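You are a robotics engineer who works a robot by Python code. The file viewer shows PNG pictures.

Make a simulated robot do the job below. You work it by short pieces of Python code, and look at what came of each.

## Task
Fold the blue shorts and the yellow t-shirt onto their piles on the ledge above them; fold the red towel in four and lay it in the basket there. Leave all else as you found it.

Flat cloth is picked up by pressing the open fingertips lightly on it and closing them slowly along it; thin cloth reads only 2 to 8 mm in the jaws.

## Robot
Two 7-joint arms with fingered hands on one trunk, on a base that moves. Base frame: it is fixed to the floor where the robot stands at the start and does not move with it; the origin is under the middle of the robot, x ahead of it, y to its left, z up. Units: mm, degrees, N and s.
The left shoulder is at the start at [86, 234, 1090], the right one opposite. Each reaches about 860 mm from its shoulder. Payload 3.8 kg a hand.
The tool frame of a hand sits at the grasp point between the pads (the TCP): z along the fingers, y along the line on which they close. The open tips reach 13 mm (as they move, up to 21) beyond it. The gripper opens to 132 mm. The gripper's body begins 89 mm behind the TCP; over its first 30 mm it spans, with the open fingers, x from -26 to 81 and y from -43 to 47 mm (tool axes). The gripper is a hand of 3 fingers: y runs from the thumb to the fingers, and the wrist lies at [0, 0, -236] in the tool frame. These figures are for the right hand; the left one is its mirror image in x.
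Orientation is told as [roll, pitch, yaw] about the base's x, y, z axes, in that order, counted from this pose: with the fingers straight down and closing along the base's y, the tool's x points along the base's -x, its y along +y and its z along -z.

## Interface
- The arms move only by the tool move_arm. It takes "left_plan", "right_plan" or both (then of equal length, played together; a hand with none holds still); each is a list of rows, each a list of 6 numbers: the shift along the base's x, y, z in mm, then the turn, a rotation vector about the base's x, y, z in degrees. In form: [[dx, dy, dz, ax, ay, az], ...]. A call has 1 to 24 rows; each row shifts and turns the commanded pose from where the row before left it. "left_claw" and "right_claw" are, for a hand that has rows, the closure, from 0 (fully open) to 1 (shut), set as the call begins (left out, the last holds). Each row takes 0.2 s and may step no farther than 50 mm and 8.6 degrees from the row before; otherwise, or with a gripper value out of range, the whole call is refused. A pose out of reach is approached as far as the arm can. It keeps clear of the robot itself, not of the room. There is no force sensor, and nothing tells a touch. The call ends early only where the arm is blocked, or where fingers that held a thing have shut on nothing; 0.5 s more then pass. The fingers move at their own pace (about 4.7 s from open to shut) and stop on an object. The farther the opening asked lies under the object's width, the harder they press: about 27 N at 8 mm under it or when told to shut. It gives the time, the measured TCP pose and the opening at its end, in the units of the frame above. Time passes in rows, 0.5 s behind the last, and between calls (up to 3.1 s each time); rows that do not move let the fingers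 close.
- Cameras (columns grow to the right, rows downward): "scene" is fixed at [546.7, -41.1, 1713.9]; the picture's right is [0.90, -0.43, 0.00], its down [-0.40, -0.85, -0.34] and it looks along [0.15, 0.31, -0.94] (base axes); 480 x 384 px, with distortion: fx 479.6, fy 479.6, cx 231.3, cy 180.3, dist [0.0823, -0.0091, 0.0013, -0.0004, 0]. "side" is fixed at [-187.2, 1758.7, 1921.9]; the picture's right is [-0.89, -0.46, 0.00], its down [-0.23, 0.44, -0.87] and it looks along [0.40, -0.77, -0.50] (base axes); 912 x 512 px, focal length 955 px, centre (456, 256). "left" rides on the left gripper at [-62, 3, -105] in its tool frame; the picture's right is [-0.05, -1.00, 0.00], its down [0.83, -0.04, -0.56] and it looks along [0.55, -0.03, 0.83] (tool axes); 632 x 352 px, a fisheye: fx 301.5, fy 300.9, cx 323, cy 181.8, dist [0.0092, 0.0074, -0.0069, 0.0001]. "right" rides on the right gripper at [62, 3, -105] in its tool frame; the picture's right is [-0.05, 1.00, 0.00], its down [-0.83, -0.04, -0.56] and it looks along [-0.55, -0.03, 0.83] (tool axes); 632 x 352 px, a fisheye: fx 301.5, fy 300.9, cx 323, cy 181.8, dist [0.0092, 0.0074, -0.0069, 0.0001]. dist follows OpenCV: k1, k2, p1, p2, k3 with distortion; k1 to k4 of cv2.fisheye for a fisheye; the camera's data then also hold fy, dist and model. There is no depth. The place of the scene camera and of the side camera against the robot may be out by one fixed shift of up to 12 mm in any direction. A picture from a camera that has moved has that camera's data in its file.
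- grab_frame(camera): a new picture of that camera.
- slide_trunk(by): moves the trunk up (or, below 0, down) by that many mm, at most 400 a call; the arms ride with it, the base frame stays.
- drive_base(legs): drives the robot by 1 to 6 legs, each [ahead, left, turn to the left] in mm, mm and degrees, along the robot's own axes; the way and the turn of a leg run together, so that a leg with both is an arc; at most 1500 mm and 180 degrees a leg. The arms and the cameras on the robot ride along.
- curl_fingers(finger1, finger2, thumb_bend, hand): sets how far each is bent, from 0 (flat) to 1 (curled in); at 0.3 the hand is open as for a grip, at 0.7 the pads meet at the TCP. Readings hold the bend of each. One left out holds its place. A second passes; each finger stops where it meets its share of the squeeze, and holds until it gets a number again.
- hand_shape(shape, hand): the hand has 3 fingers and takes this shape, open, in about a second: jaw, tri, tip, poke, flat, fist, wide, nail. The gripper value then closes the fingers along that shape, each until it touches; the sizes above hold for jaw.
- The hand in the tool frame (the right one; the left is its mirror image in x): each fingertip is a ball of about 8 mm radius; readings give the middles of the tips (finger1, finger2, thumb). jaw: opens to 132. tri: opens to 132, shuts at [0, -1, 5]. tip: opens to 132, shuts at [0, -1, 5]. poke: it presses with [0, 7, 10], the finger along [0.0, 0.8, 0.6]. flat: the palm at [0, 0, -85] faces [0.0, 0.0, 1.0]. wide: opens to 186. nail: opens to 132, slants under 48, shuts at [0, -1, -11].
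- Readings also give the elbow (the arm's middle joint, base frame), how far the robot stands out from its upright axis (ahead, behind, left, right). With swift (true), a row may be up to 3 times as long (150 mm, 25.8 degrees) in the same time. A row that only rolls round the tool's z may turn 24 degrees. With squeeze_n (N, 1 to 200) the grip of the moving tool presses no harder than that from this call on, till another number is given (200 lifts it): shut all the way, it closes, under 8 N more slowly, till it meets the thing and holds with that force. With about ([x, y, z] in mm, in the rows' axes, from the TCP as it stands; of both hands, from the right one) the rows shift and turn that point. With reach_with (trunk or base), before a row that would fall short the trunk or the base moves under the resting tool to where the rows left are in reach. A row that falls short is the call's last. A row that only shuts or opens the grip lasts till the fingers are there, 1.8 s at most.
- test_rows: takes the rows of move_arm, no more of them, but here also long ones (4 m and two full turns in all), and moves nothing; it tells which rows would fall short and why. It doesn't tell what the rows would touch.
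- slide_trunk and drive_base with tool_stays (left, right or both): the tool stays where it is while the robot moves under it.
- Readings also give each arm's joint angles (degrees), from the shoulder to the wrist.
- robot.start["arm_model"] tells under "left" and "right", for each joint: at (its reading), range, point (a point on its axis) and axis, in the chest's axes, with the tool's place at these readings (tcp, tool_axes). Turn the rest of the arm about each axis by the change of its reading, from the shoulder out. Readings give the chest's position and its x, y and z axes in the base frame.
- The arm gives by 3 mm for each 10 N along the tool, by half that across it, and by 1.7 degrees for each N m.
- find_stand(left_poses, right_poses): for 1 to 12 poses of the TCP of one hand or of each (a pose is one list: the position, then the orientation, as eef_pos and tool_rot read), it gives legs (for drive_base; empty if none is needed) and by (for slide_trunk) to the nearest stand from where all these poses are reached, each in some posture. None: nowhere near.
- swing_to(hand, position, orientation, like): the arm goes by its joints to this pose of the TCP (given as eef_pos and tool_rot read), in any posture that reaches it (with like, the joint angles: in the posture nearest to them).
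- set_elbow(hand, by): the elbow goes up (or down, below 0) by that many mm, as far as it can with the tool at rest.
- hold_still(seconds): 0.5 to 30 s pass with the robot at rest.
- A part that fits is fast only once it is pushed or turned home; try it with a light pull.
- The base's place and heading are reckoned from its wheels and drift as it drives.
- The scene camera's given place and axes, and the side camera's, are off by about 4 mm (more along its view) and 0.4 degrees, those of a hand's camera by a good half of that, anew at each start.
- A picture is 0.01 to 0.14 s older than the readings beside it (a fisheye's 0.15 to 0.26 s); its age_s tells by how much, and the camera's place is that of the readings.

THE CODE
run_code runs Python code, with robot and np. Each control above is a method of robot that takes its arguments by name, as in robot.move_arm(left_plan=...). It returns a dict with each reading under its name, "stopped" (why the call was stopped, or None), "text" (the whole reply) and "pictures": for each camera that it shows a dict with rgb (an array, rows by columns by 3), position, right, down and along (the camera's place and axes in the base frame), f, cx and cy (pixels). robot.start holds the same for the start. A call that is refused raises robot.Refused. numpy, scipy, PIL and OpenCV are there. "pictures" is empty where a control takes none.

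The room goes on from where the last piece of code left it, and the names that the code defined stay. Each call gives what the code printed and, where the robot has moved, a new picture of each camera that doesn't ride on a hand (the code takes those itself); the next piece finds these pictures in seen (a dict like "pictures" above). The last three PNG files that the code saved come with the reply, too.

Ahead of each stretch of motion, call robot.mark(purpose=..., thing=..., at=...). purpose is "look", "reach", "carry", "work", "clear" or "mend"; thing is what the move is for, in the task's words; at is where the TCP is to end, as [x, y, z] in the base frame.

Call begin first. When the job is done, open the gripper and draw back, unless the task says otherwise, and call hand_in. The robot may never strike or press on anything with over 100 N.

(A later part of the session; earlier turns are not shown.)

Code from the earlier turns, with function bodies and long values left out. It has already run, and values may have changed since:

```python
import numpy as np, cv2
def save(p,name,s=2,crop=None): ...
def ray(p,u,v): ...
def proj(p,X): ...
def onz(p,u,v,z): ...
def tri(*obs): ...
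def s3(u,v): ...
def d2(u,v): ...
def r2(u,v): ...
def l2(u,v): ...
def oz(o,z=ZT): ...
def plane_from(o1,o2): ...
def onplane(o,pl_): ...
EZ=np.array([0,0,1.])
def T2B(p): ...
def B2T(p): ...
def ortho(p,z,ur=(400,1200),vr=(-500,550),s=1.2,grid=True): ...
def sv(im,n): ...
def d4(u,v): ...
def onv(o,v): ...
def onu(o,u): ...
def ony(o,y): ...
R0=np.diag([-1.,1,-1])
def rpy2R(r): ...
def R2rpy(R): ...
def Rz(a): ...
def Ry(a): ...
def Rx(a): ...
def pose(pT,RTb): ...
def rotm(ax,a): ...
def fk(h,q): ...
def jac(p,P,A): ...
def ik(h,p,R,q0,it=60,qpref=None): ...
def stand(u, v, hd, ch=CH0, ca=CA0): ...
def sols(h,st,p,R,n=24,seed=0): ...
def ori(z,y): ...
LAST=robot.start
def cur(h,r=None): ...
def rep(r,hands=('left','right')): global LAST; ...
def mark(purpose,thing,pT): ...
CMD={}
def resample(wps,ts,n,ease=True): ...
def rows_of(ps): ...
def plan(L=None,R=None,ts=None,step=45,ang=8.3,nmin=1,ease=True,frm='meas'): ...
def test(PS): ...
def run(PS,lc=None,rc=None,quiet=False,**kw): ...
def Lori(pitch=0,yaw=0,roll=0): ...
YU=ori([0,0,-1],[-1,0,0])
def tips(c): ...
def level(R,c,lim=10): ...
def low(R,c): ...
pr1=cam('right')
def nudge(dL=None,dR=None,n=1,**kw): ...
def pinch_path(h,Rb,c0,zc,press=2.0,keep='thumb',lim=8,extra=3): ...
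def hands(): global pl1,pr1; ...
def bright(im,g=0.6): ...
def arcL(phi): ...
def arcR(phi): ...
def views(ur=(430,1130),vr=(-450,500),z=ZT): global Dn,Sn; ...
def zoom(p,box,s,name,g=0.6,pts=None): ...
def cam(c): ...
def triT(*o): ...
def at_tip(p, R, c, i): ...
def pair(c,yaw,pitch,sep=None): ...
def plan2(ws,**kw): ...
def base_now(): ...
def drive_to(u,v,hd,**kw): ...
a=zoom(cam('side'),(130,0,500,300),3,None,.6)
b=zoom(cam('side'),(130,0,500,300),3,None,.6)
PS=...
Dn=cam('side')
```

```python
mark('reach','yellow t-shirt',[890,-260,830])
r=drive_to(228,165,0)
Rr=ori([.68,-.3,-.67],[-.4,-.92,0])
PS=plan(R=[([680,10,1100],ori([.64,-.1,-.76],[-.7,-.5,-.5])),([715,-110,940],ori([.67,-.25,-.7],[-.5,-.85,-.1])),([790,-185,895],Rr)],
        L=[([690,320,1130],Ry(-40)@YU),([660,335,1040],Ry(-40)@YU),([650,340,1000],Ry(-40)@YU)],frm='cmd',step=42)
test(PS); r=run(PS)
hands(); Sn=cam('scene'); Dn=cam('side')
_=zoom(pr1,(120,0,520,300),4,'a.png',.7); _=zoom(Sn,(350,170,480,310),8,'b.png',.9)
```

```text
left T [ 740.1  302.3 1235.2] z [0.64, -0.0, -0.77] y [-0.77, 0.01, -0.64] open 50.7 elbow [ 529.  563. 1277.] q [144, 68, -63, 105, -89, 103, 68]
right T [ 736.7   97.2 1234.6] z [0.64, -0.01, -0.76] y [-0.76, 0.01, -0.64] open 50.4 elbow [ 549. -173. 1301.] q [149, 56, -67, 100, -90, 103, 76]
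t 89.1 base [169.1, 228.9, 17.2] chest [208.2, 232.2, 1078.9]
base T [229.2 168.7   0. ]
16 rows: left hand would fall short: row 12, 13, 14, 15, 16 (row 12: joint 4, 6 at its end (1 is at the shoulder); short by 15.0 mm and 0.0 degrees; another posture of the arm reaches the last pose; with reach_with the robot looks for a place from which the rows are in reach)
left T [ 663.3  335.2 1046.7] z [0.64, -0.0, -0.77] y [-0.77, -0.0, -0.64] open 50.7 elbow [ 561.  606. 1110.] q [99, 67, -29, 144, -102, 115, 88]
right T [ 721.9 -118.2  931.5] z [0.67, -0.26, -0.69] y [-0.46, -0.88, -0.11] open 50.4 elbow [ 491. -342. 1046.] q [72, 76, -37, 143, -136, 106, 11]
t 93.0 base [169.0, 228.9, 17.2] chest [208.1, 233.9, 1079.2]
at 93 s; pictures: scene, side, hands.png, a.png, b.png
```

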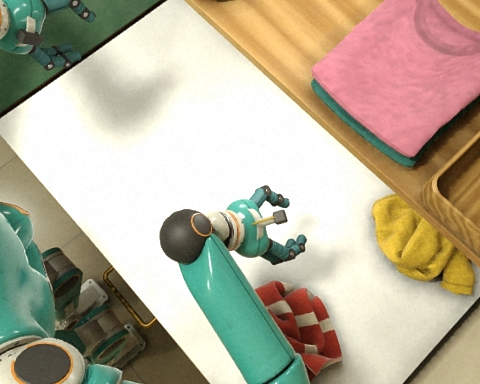

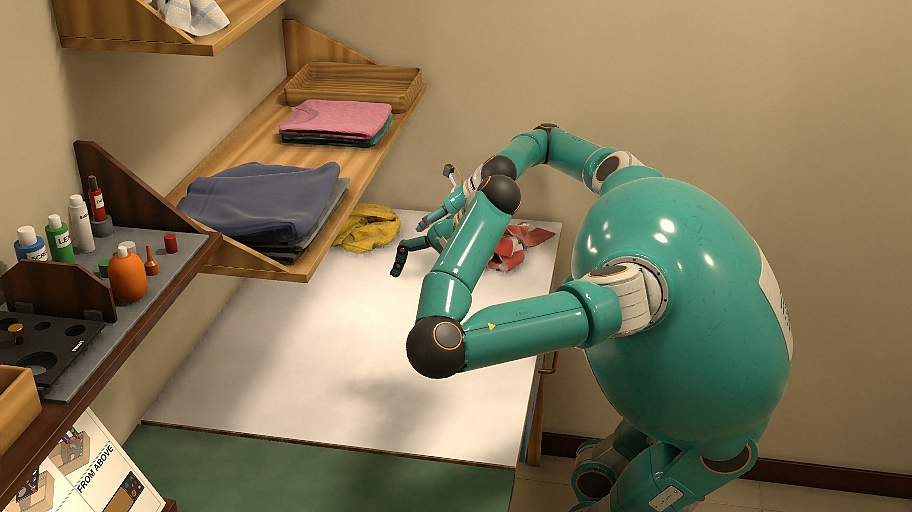

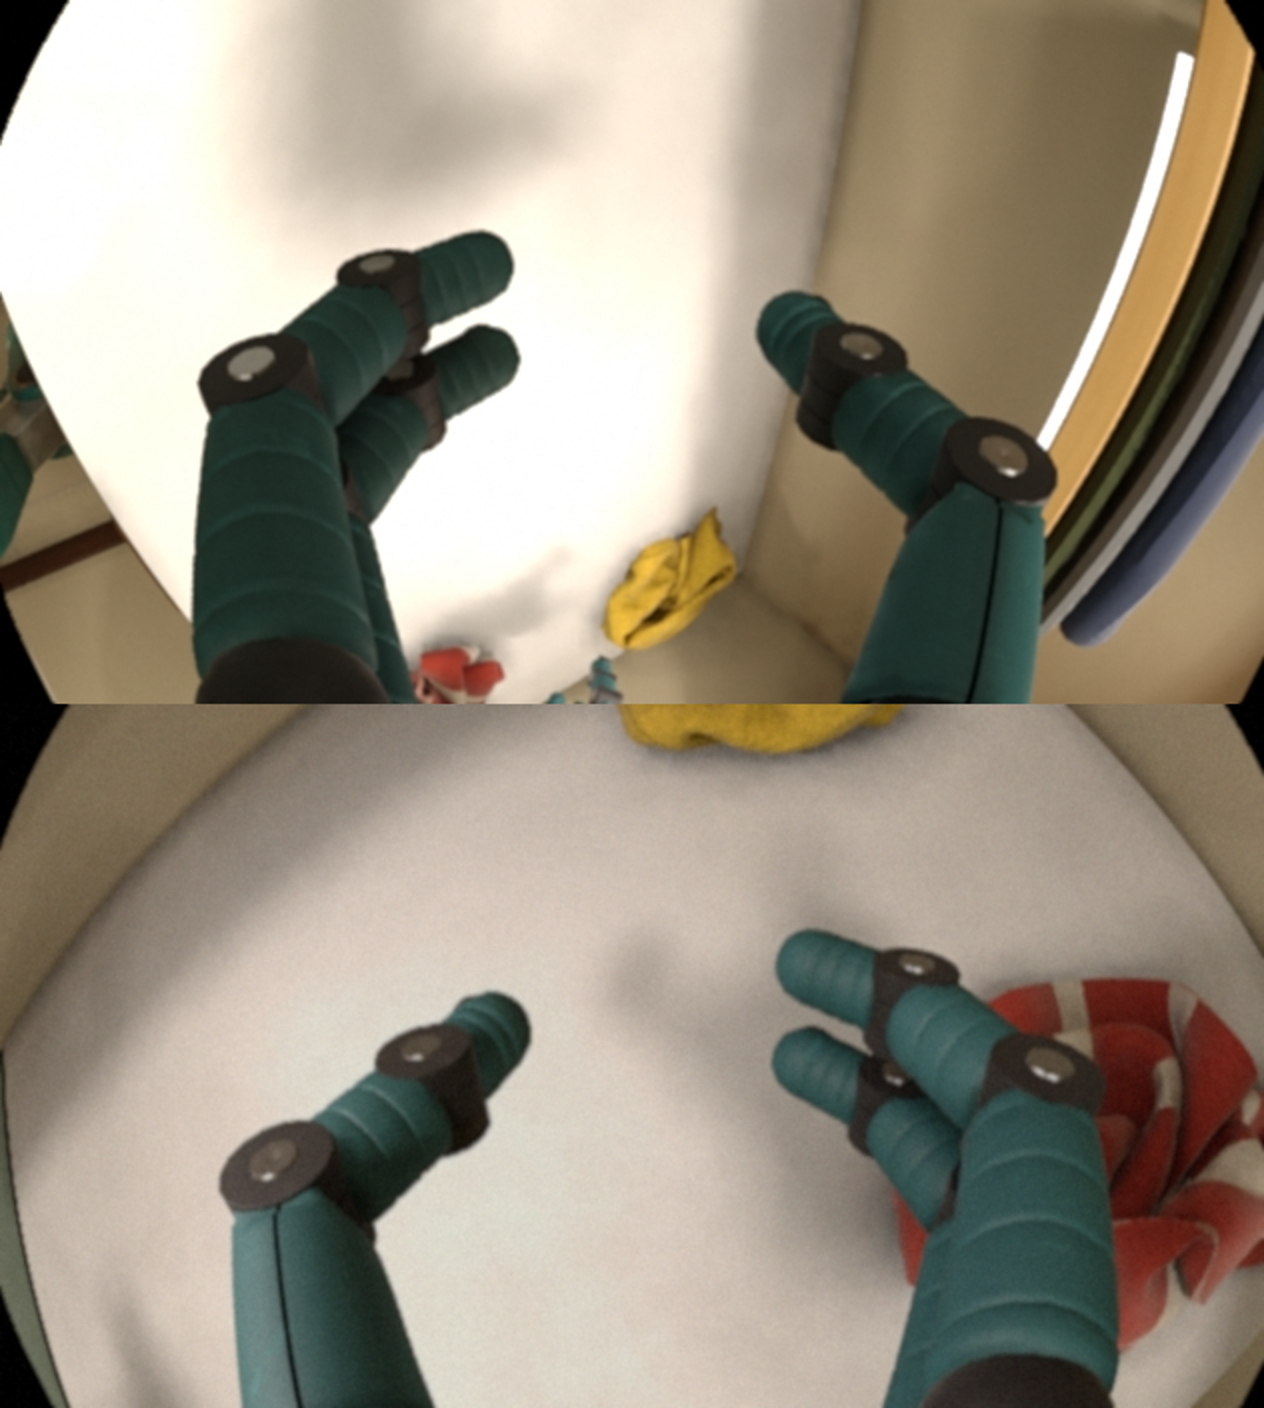

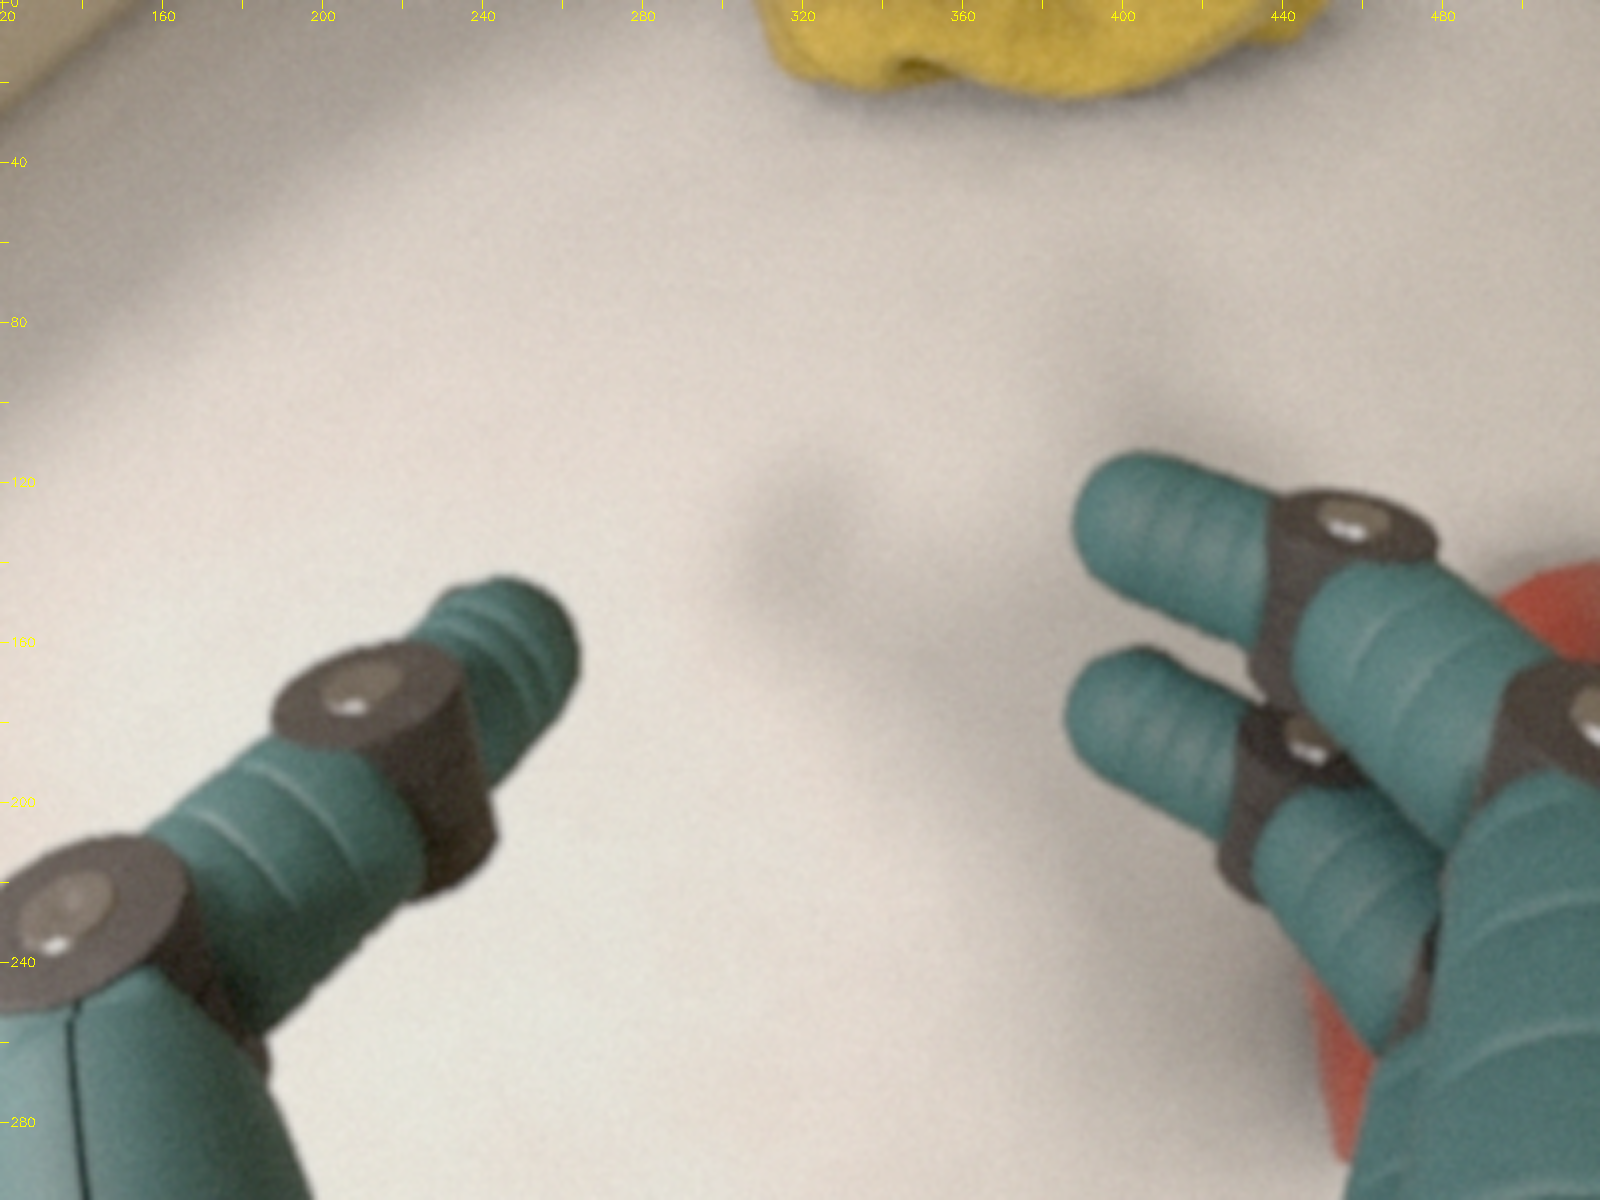

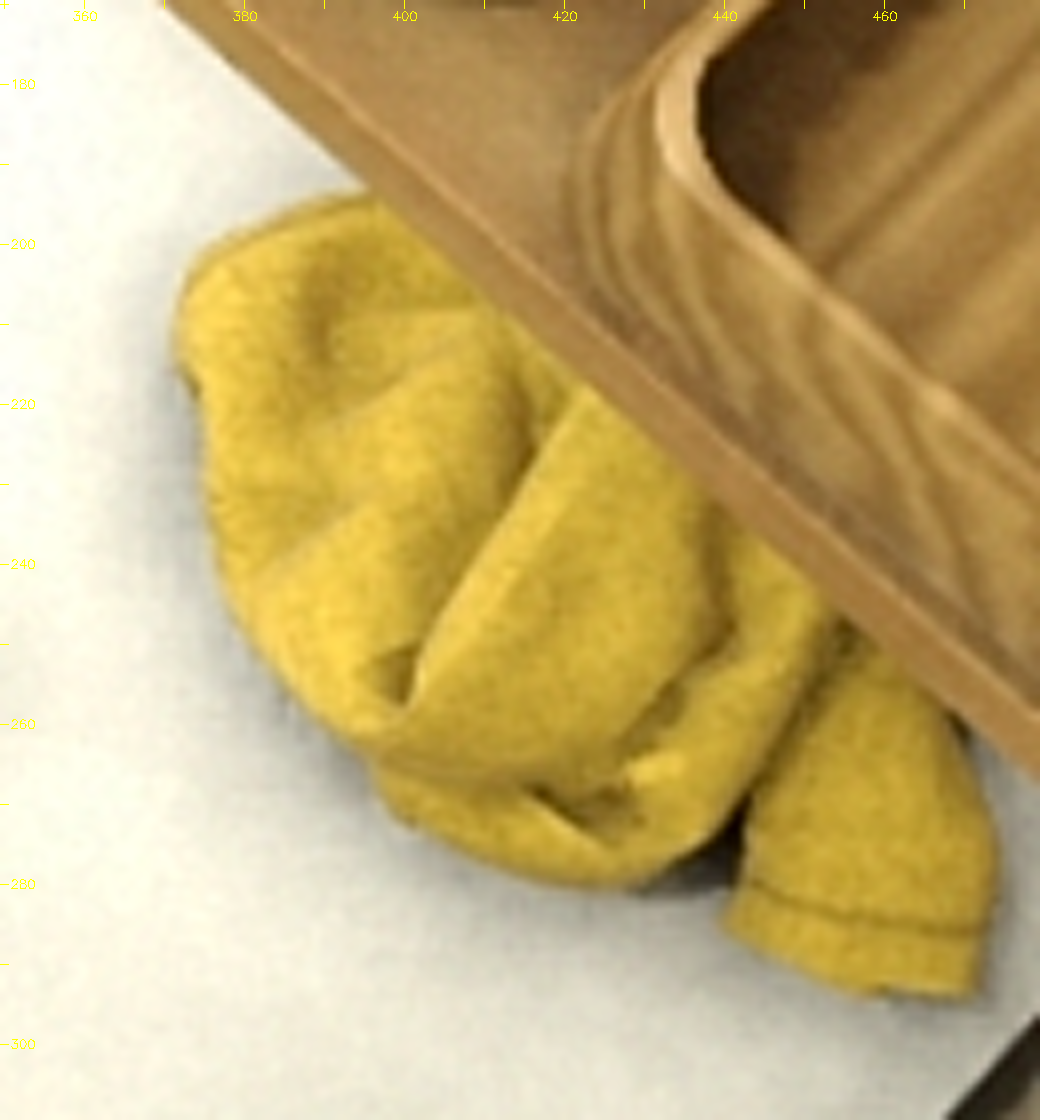

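```python
def resync(hs=('left','right')):
    for h in hs: CMD[h]=cur(h)
def go(PS,**kw):
    t=test(PS)
    if 'fall short' in t: print('NOT RUN'); return None
    r=run(PS,**kw)
    for h in PS:
        e=cur(h)[0]-CMD[h][0]
        if np.linalg.norm(e)>8: print('resync',h,e); CMD[h]=cur(h)
    return r
resync()
Rr=ori([.88,-.25,-.42],[-.27,-.96,0])
r=go(plan(R=[([875,-170,895],Rr)],frm='cmd',step=40))
pr1=cam('right'); _=zoom(pr1,(150,0,600,300),3,'a.png',.7)
sv(ortho(pr1,805,ur=(800,1160),vr=(-450,-100),s=3),'o1.png')
```

```text
6 rows: right hand would fall short: row 6 (row 6: joint 5 at its end (1 is at the shoulder); short by 16.0 mm and 2.0 degrees; another posture of the arm reaches the last pose; with reach_with the robot looks for a place from which the rows are in reach)
NOT RUN
at 93 s; pictures: scene, side, a.png, o1.png
```

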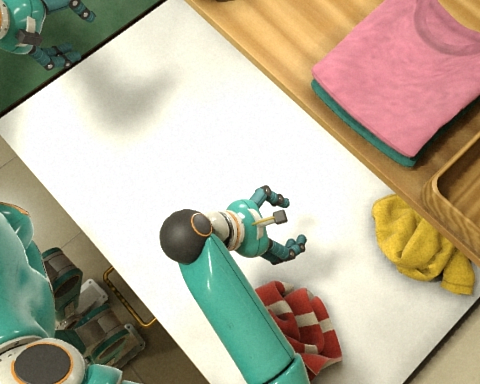

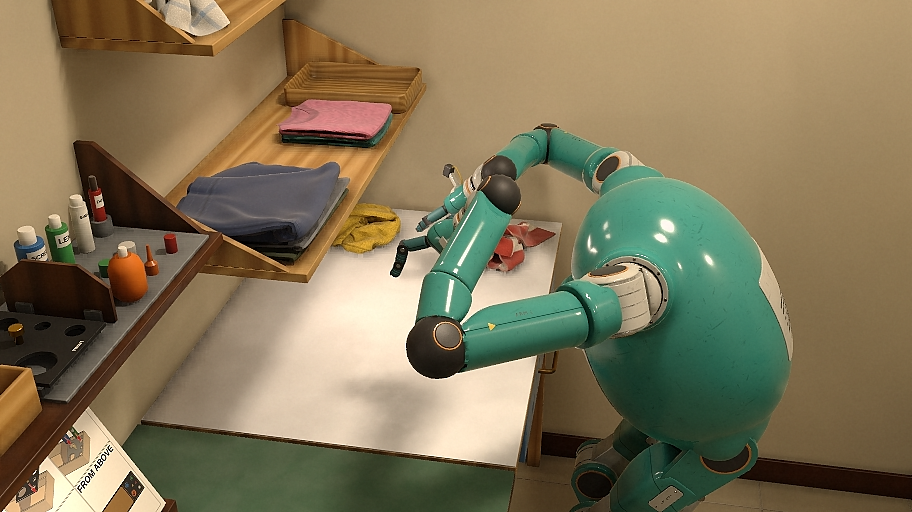

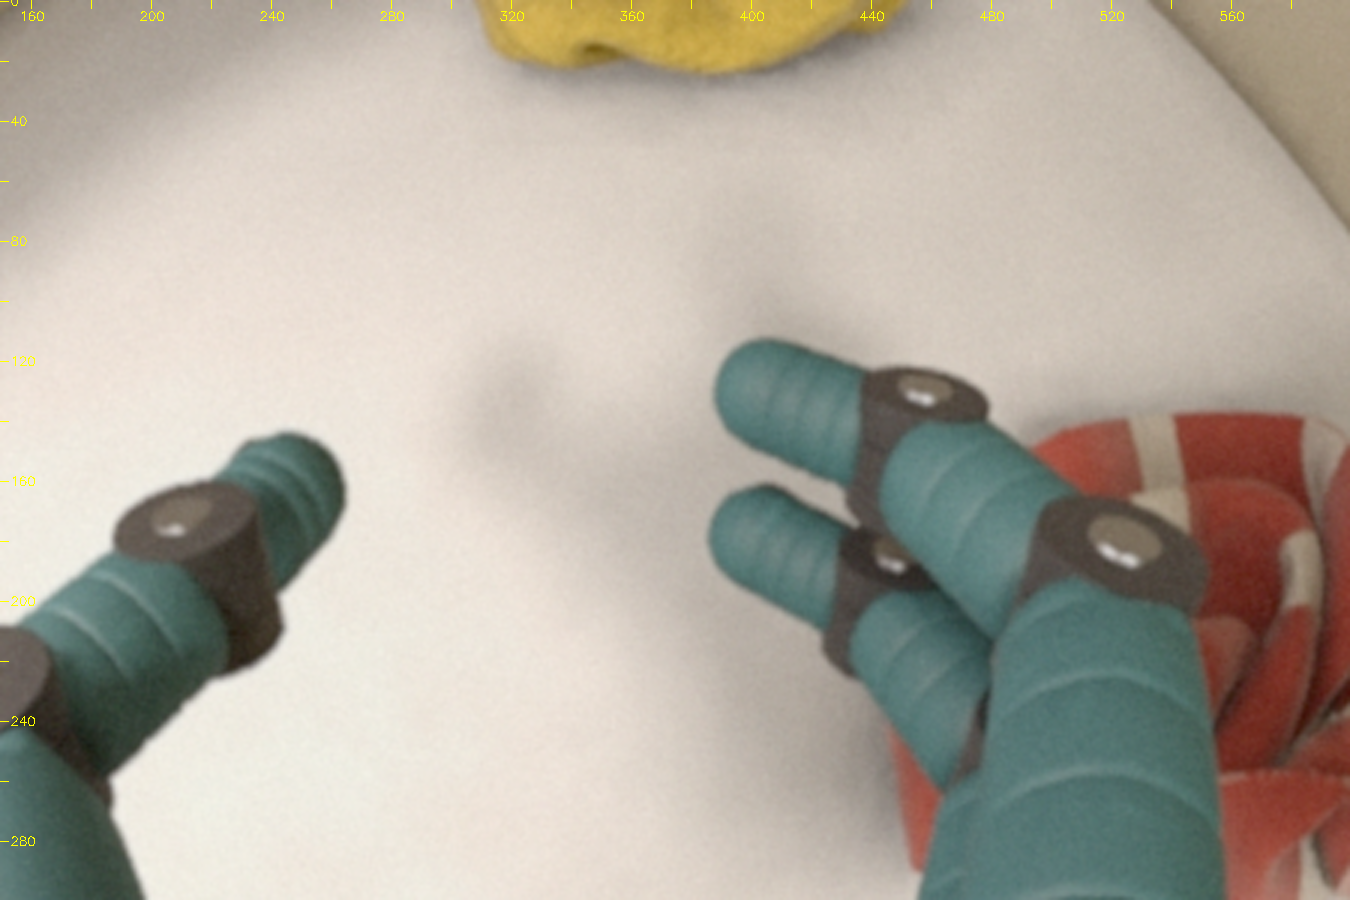

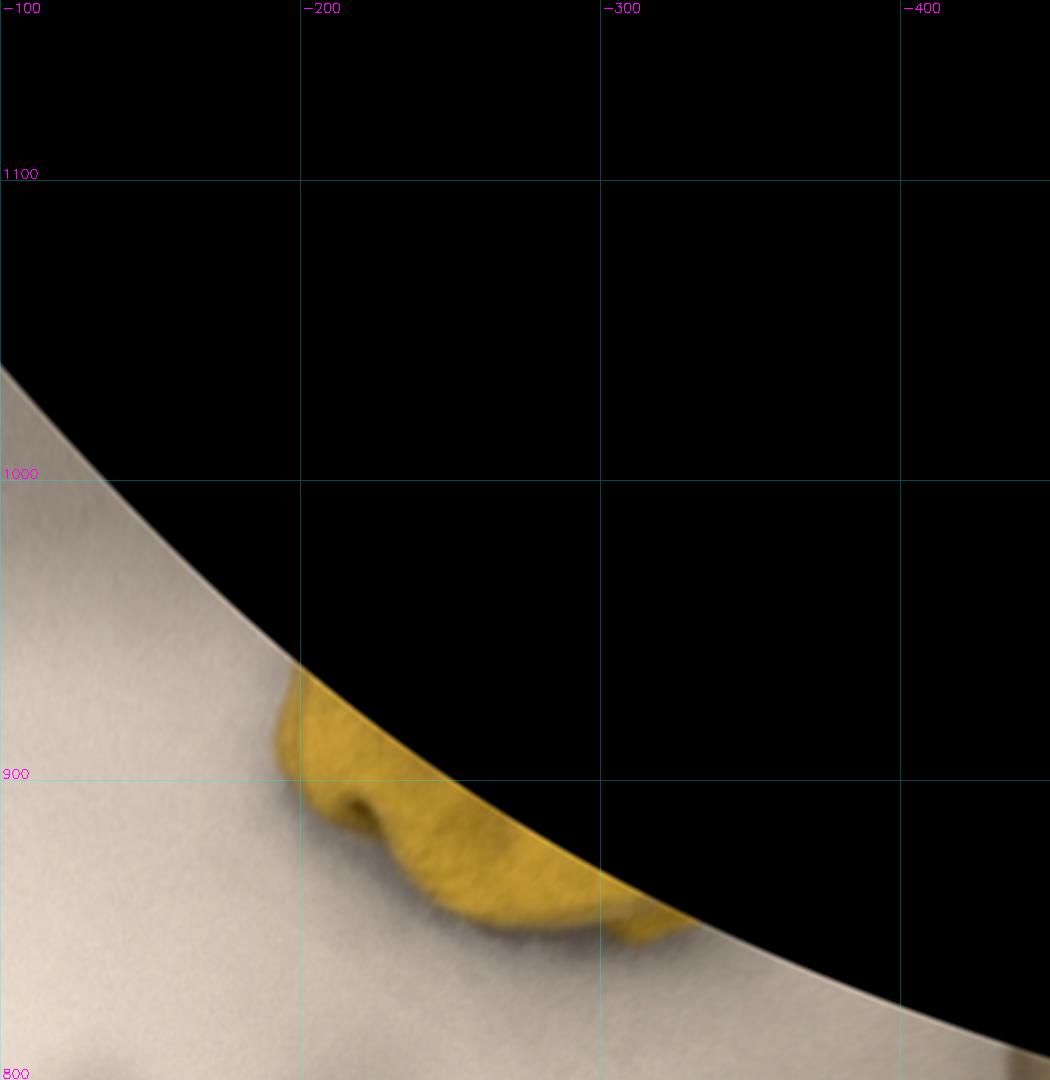

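```python
def Rori(pitch=0,yaw=0,roll=0): return Rz(yaw)@Rx(roll)@Ry(-pitch)@Rz(180)@R0   # right hand, fingers outward, camera on top
for p,R in [([930,-175,895],Rori(55,-10)),([930,-175,895],Rori(50,0)),([940,-180,895],Rori(48,-5,5))]:
    r=go(plan(R=[(p,R)],frm='cmd',step=40))
    if r: break
pr1=cam('right'); _=zoom(pr1,(150,0,632,330),3,'a.png',.7)
sv(ortho(pr1,805,ur=(800,1160),vr=(-450,-100),s=3),'o1.png')
```

```text
7 rows: every row is in reach
right T [ 929.5 -174.8  895.3] z [0.8, -0.15, -0.58] y [-0.18, -0.98, -0.0] open 50.4 elbow [ 506. -327. 1024.] q [73, 71, -44, 102, -148, 64, -24]
t 94.9 base [169.1, 229.0, 17.2] chest [208.1, 234.0, 1079.1]
at 95 s; pictures: scene, side, a.png, o1.png
```

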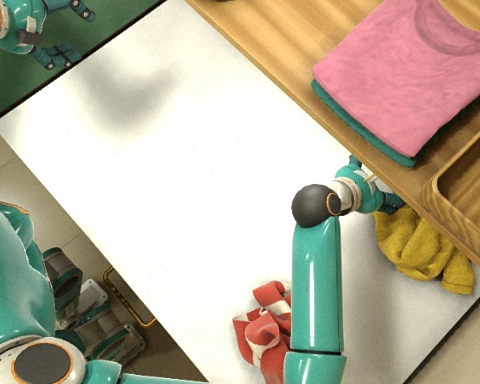

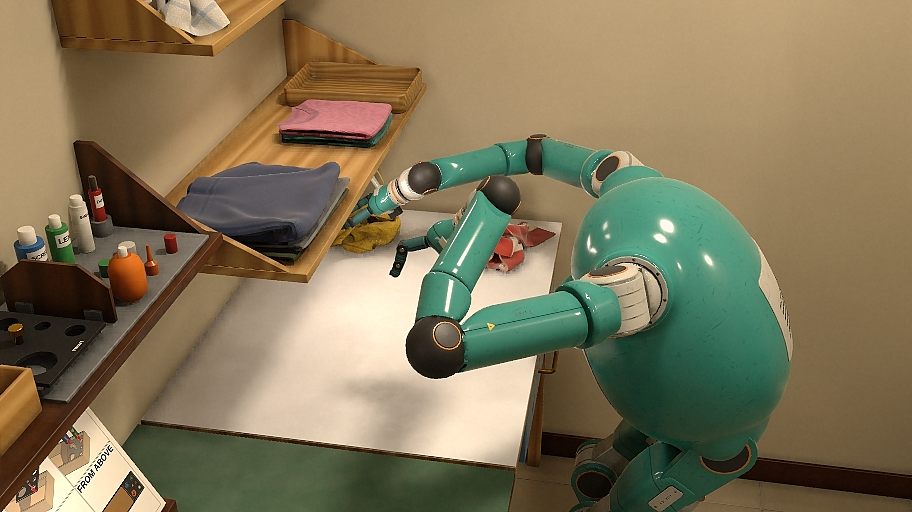

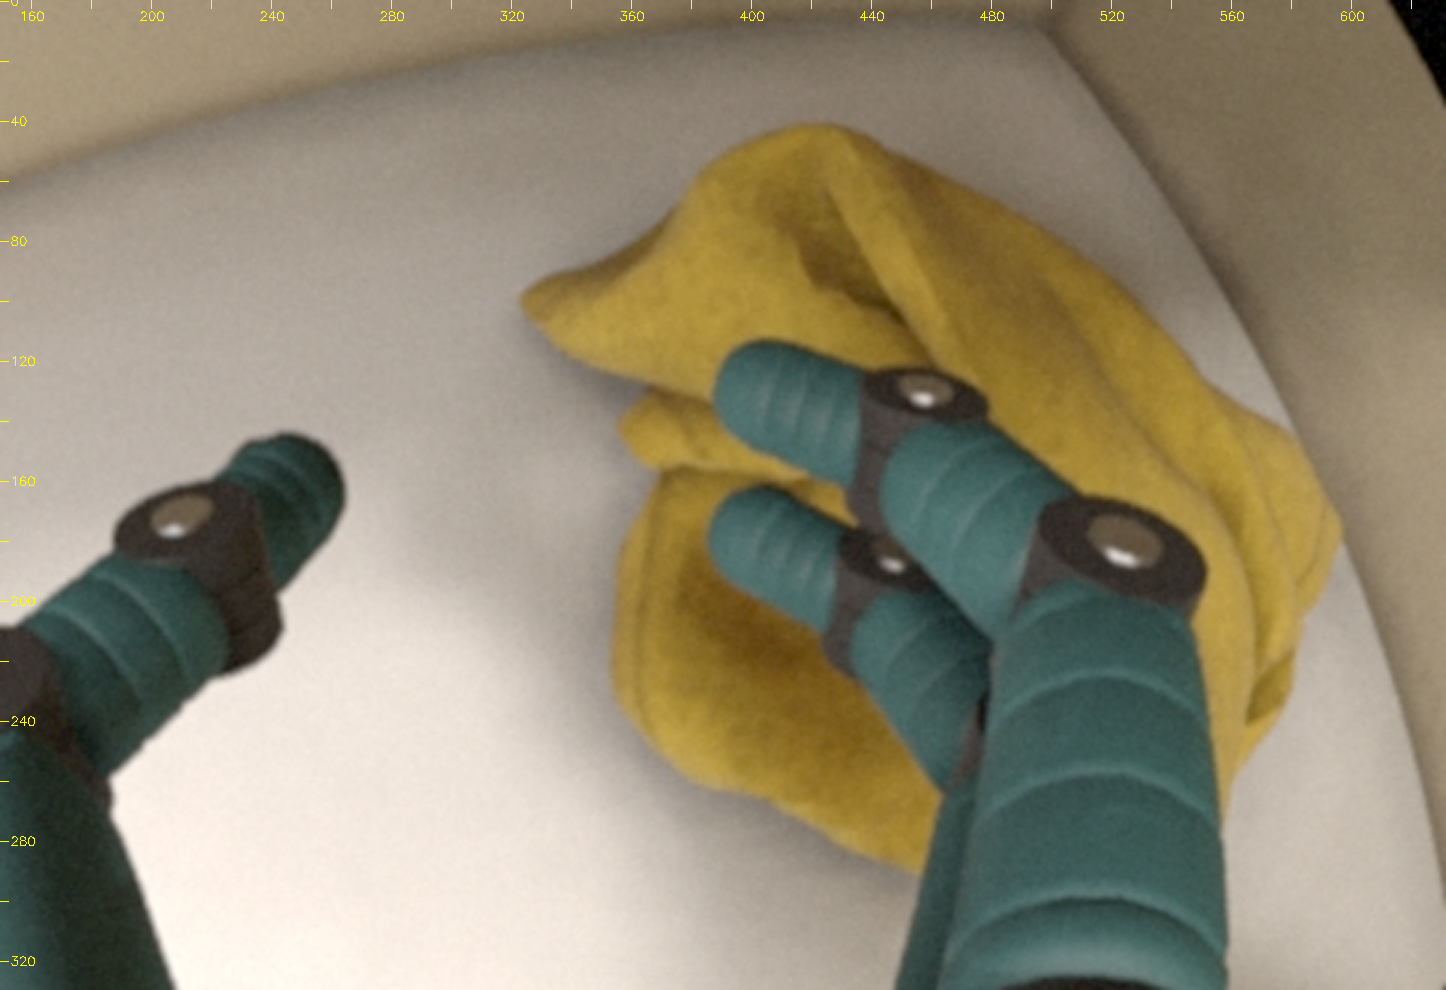

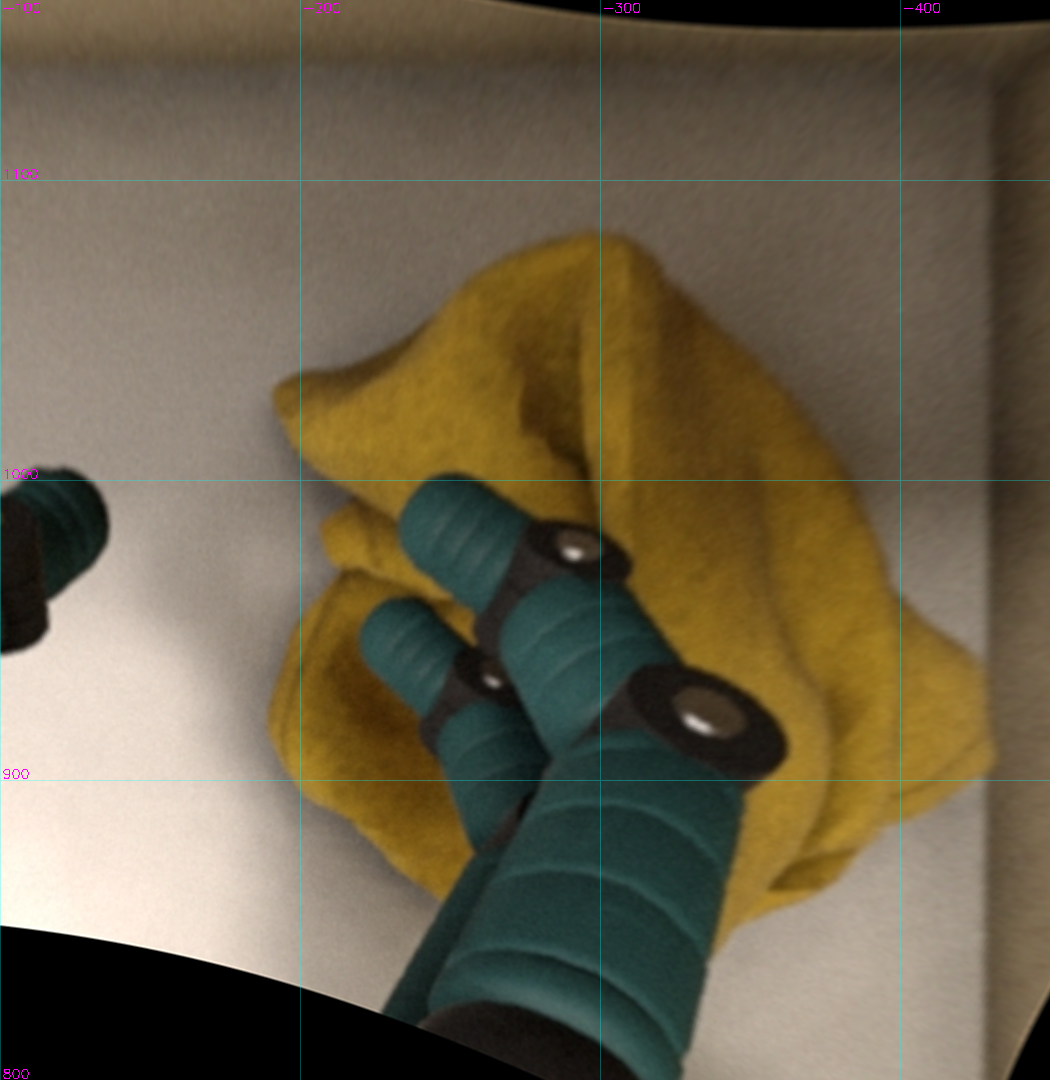

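```python
pl1=cam('left'); _=zoom(pl1,(290,240,390,335),10,'a.png',.7)
_=zoom(pr1,(300,30,480,180),7,'b.png',.6)
print(triT((pl1,357.5,254),(pr1,324,100)))
```

```text
(array([1040., -195.,  785.]), [2.9, 2.9])
at 95 s; pictures: a.png, b.png
```

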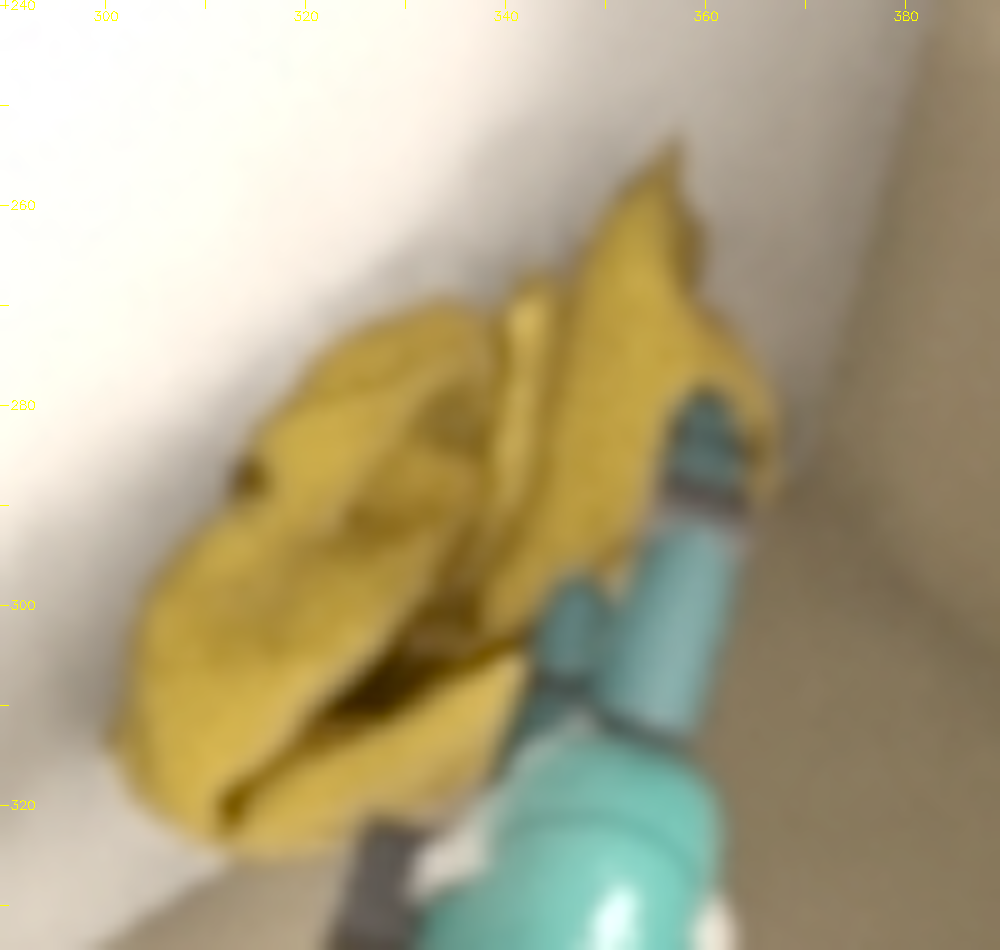

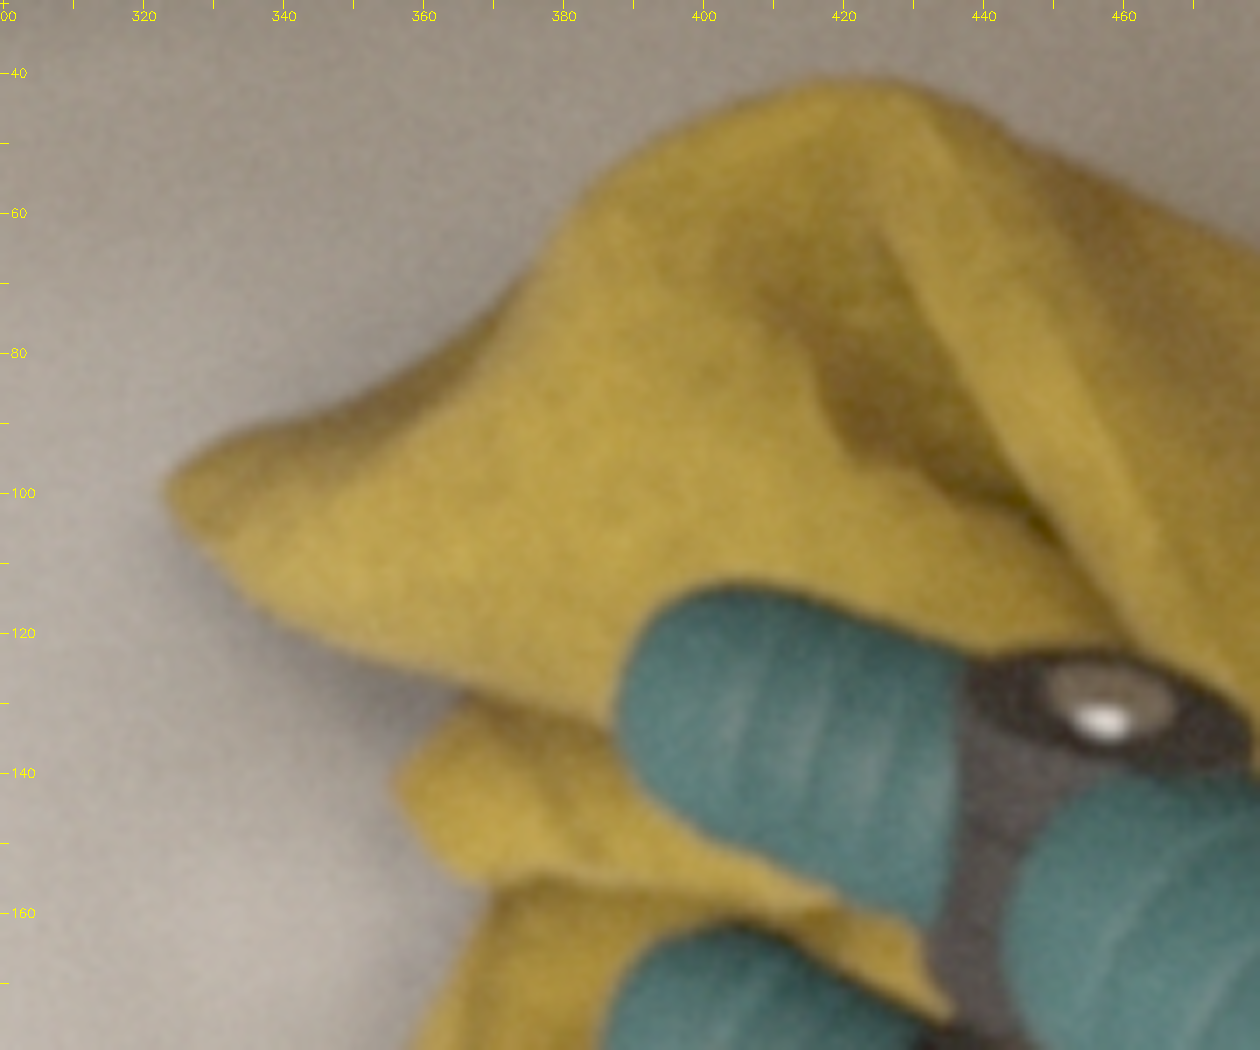

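```python
mark('reach','yellow t-shirt',[1026,-213,808])
c0=.55; Rb=Rori(34,-8); Rg=level(Rb,c0); lw=low(Rg,c0); print(lw)
r=go(plan(R=[([1018,-209,850],Rg),([1026,-213,793+lw],Rg)],frm='cmd',step=25),rc=c0)
print(cur('right')[0]-CMD['right'][0],r['right_fingertips'])
pr1=cam('right'); _=zoom(pr1,(150,0,632,330),3,'a.png',.6)
```

```text
15.236015676319678
8 rows: every row is in reach
right T [1025.7 -212.5  813.8] z [0.55, -0.17, -0.82] y [-0.14, -0.98, 0.1] open 59.3 elbow [ 601. -208. 1024.] q [92, 48, -52, 43, -126, 59, -66]
t 96.9 base [169.0, 229.0, 17.2] chest [206.7, 234.2, 1079.4]
[-0.27  0.48  5.56] [[12.5, 38.1, 4.8], [-11.9, 37.9, 5.1], [-0.2, -38.1, 4.1]]
at 97 s; pictures: scene, side, a.png
```

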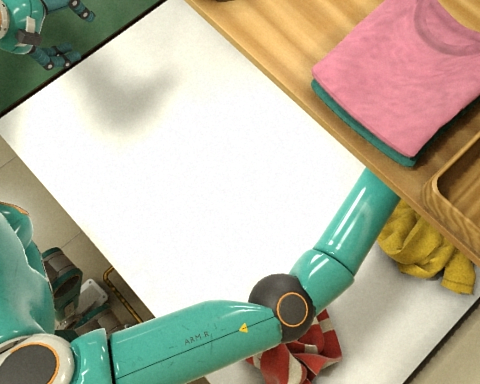

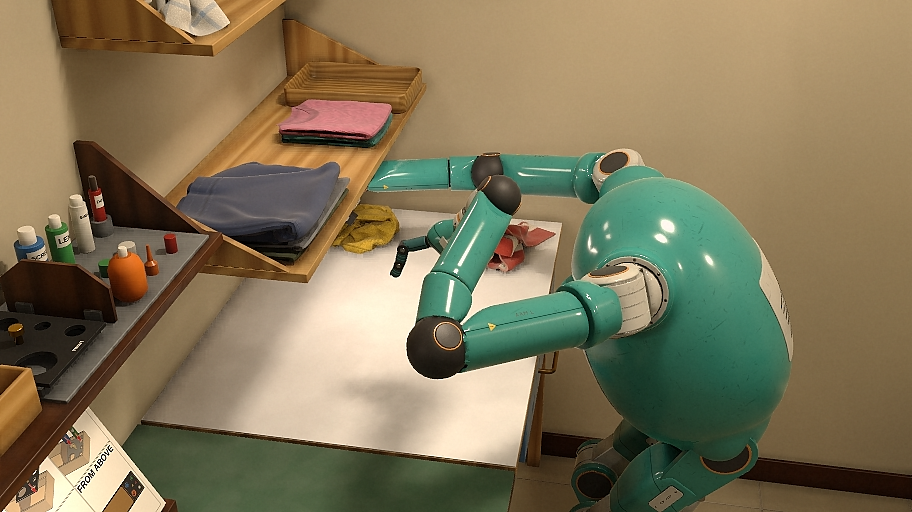

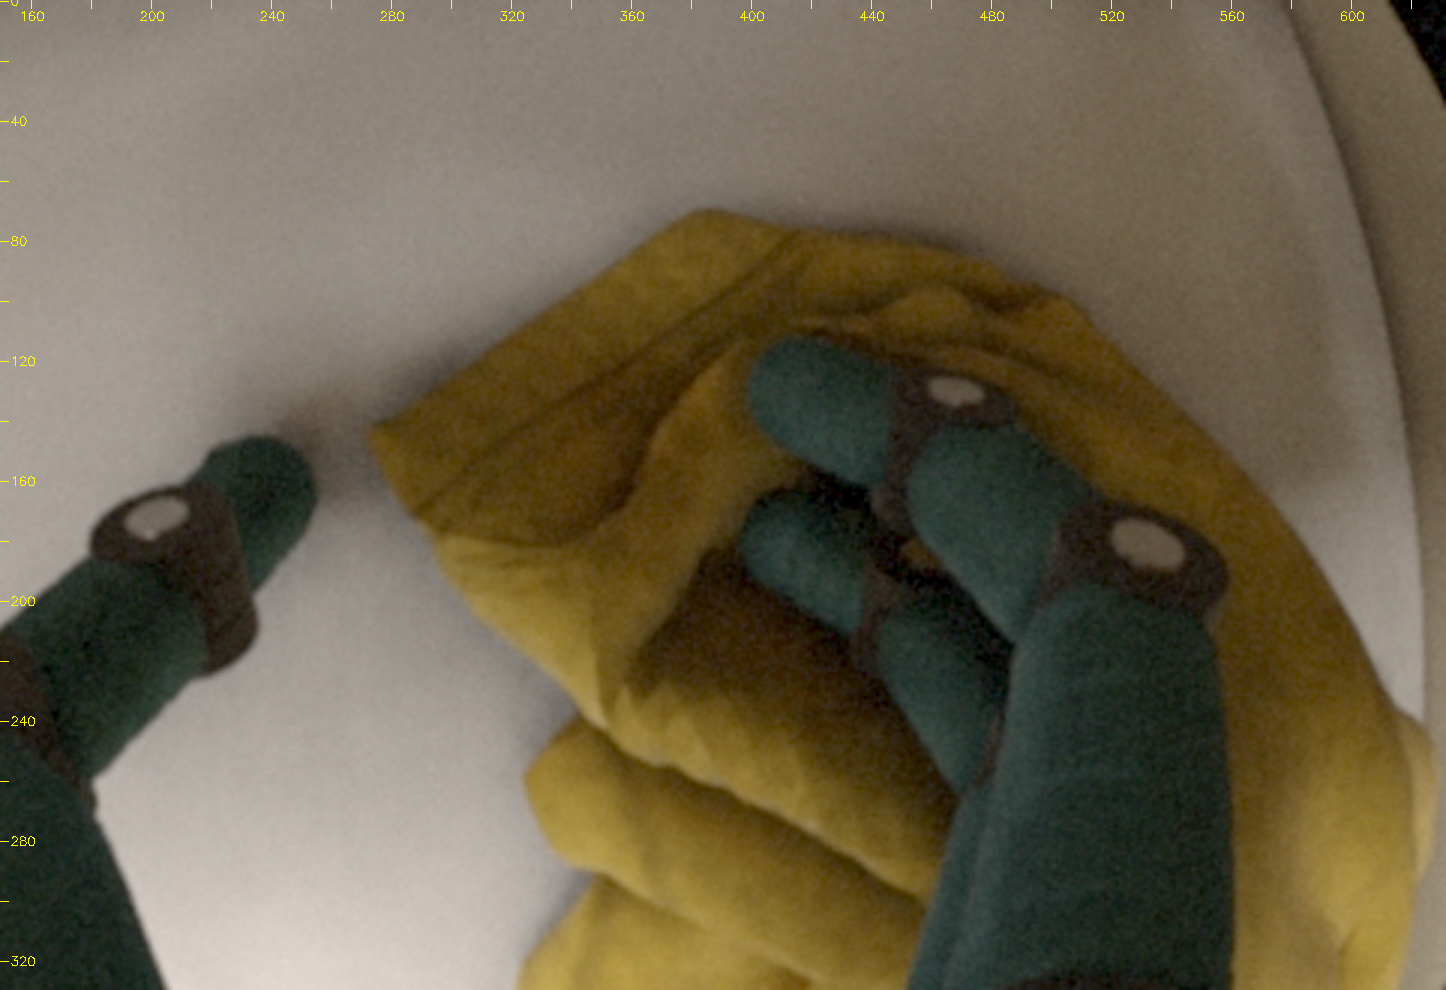

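```python
Rb2=rotm(Rb[:,0],np.radians(0))@Rb
p0,Rs=CMD['right']; ps=[(p0,Rs)]; n=11
for i in range(1,n+4):
    c=min(1,c0+i*.2/4.7); R=level(Rb,c,12); y=R[:,1]; ax=np.cross(y,EZ); ax/=np.linalg.norm(ax)
    R=rotm(ax,np.radians(min(i,3)*.9))@R
    p=p0.copy(); p[2]=794.5+low(R,c)-2; ps.append((p,R))
print(tips(.6)@ps[3][1].T)
r=run({'right':ps},rc=1); print(cur('right')[0]-CMD['right'][0],r['right_fingertips'])
pr1=cam('right'); _=zoom(pr1,(150,0,632,330),3,'a.png',.6)
```

```text
[[  8.2  -35.21   8.56]
 [-12.16 -34.76  -4.88]
 [  7.    33.72  -9.49]]
right T [1025.8 -213.8  813.2] z [0.53, -0.29, -0.8] y [-0.13, -0.96, 0.25] open 0.0 elbow [ 608. -194. 1026.] q [94, 46, -56, 43, -132, 61, -64]
t 103.5 base [169.1, 228.9, 17.2] chest [207.5, 234.0, 1079.2]
[-0.24 -0.78  4.04] [[12.5, 2.3, 6.1], [-12.5, 10.3, 4.4], [-0.4, -7.8, 2.5]]
at 104 s; pictures: scene, side, a.png
```

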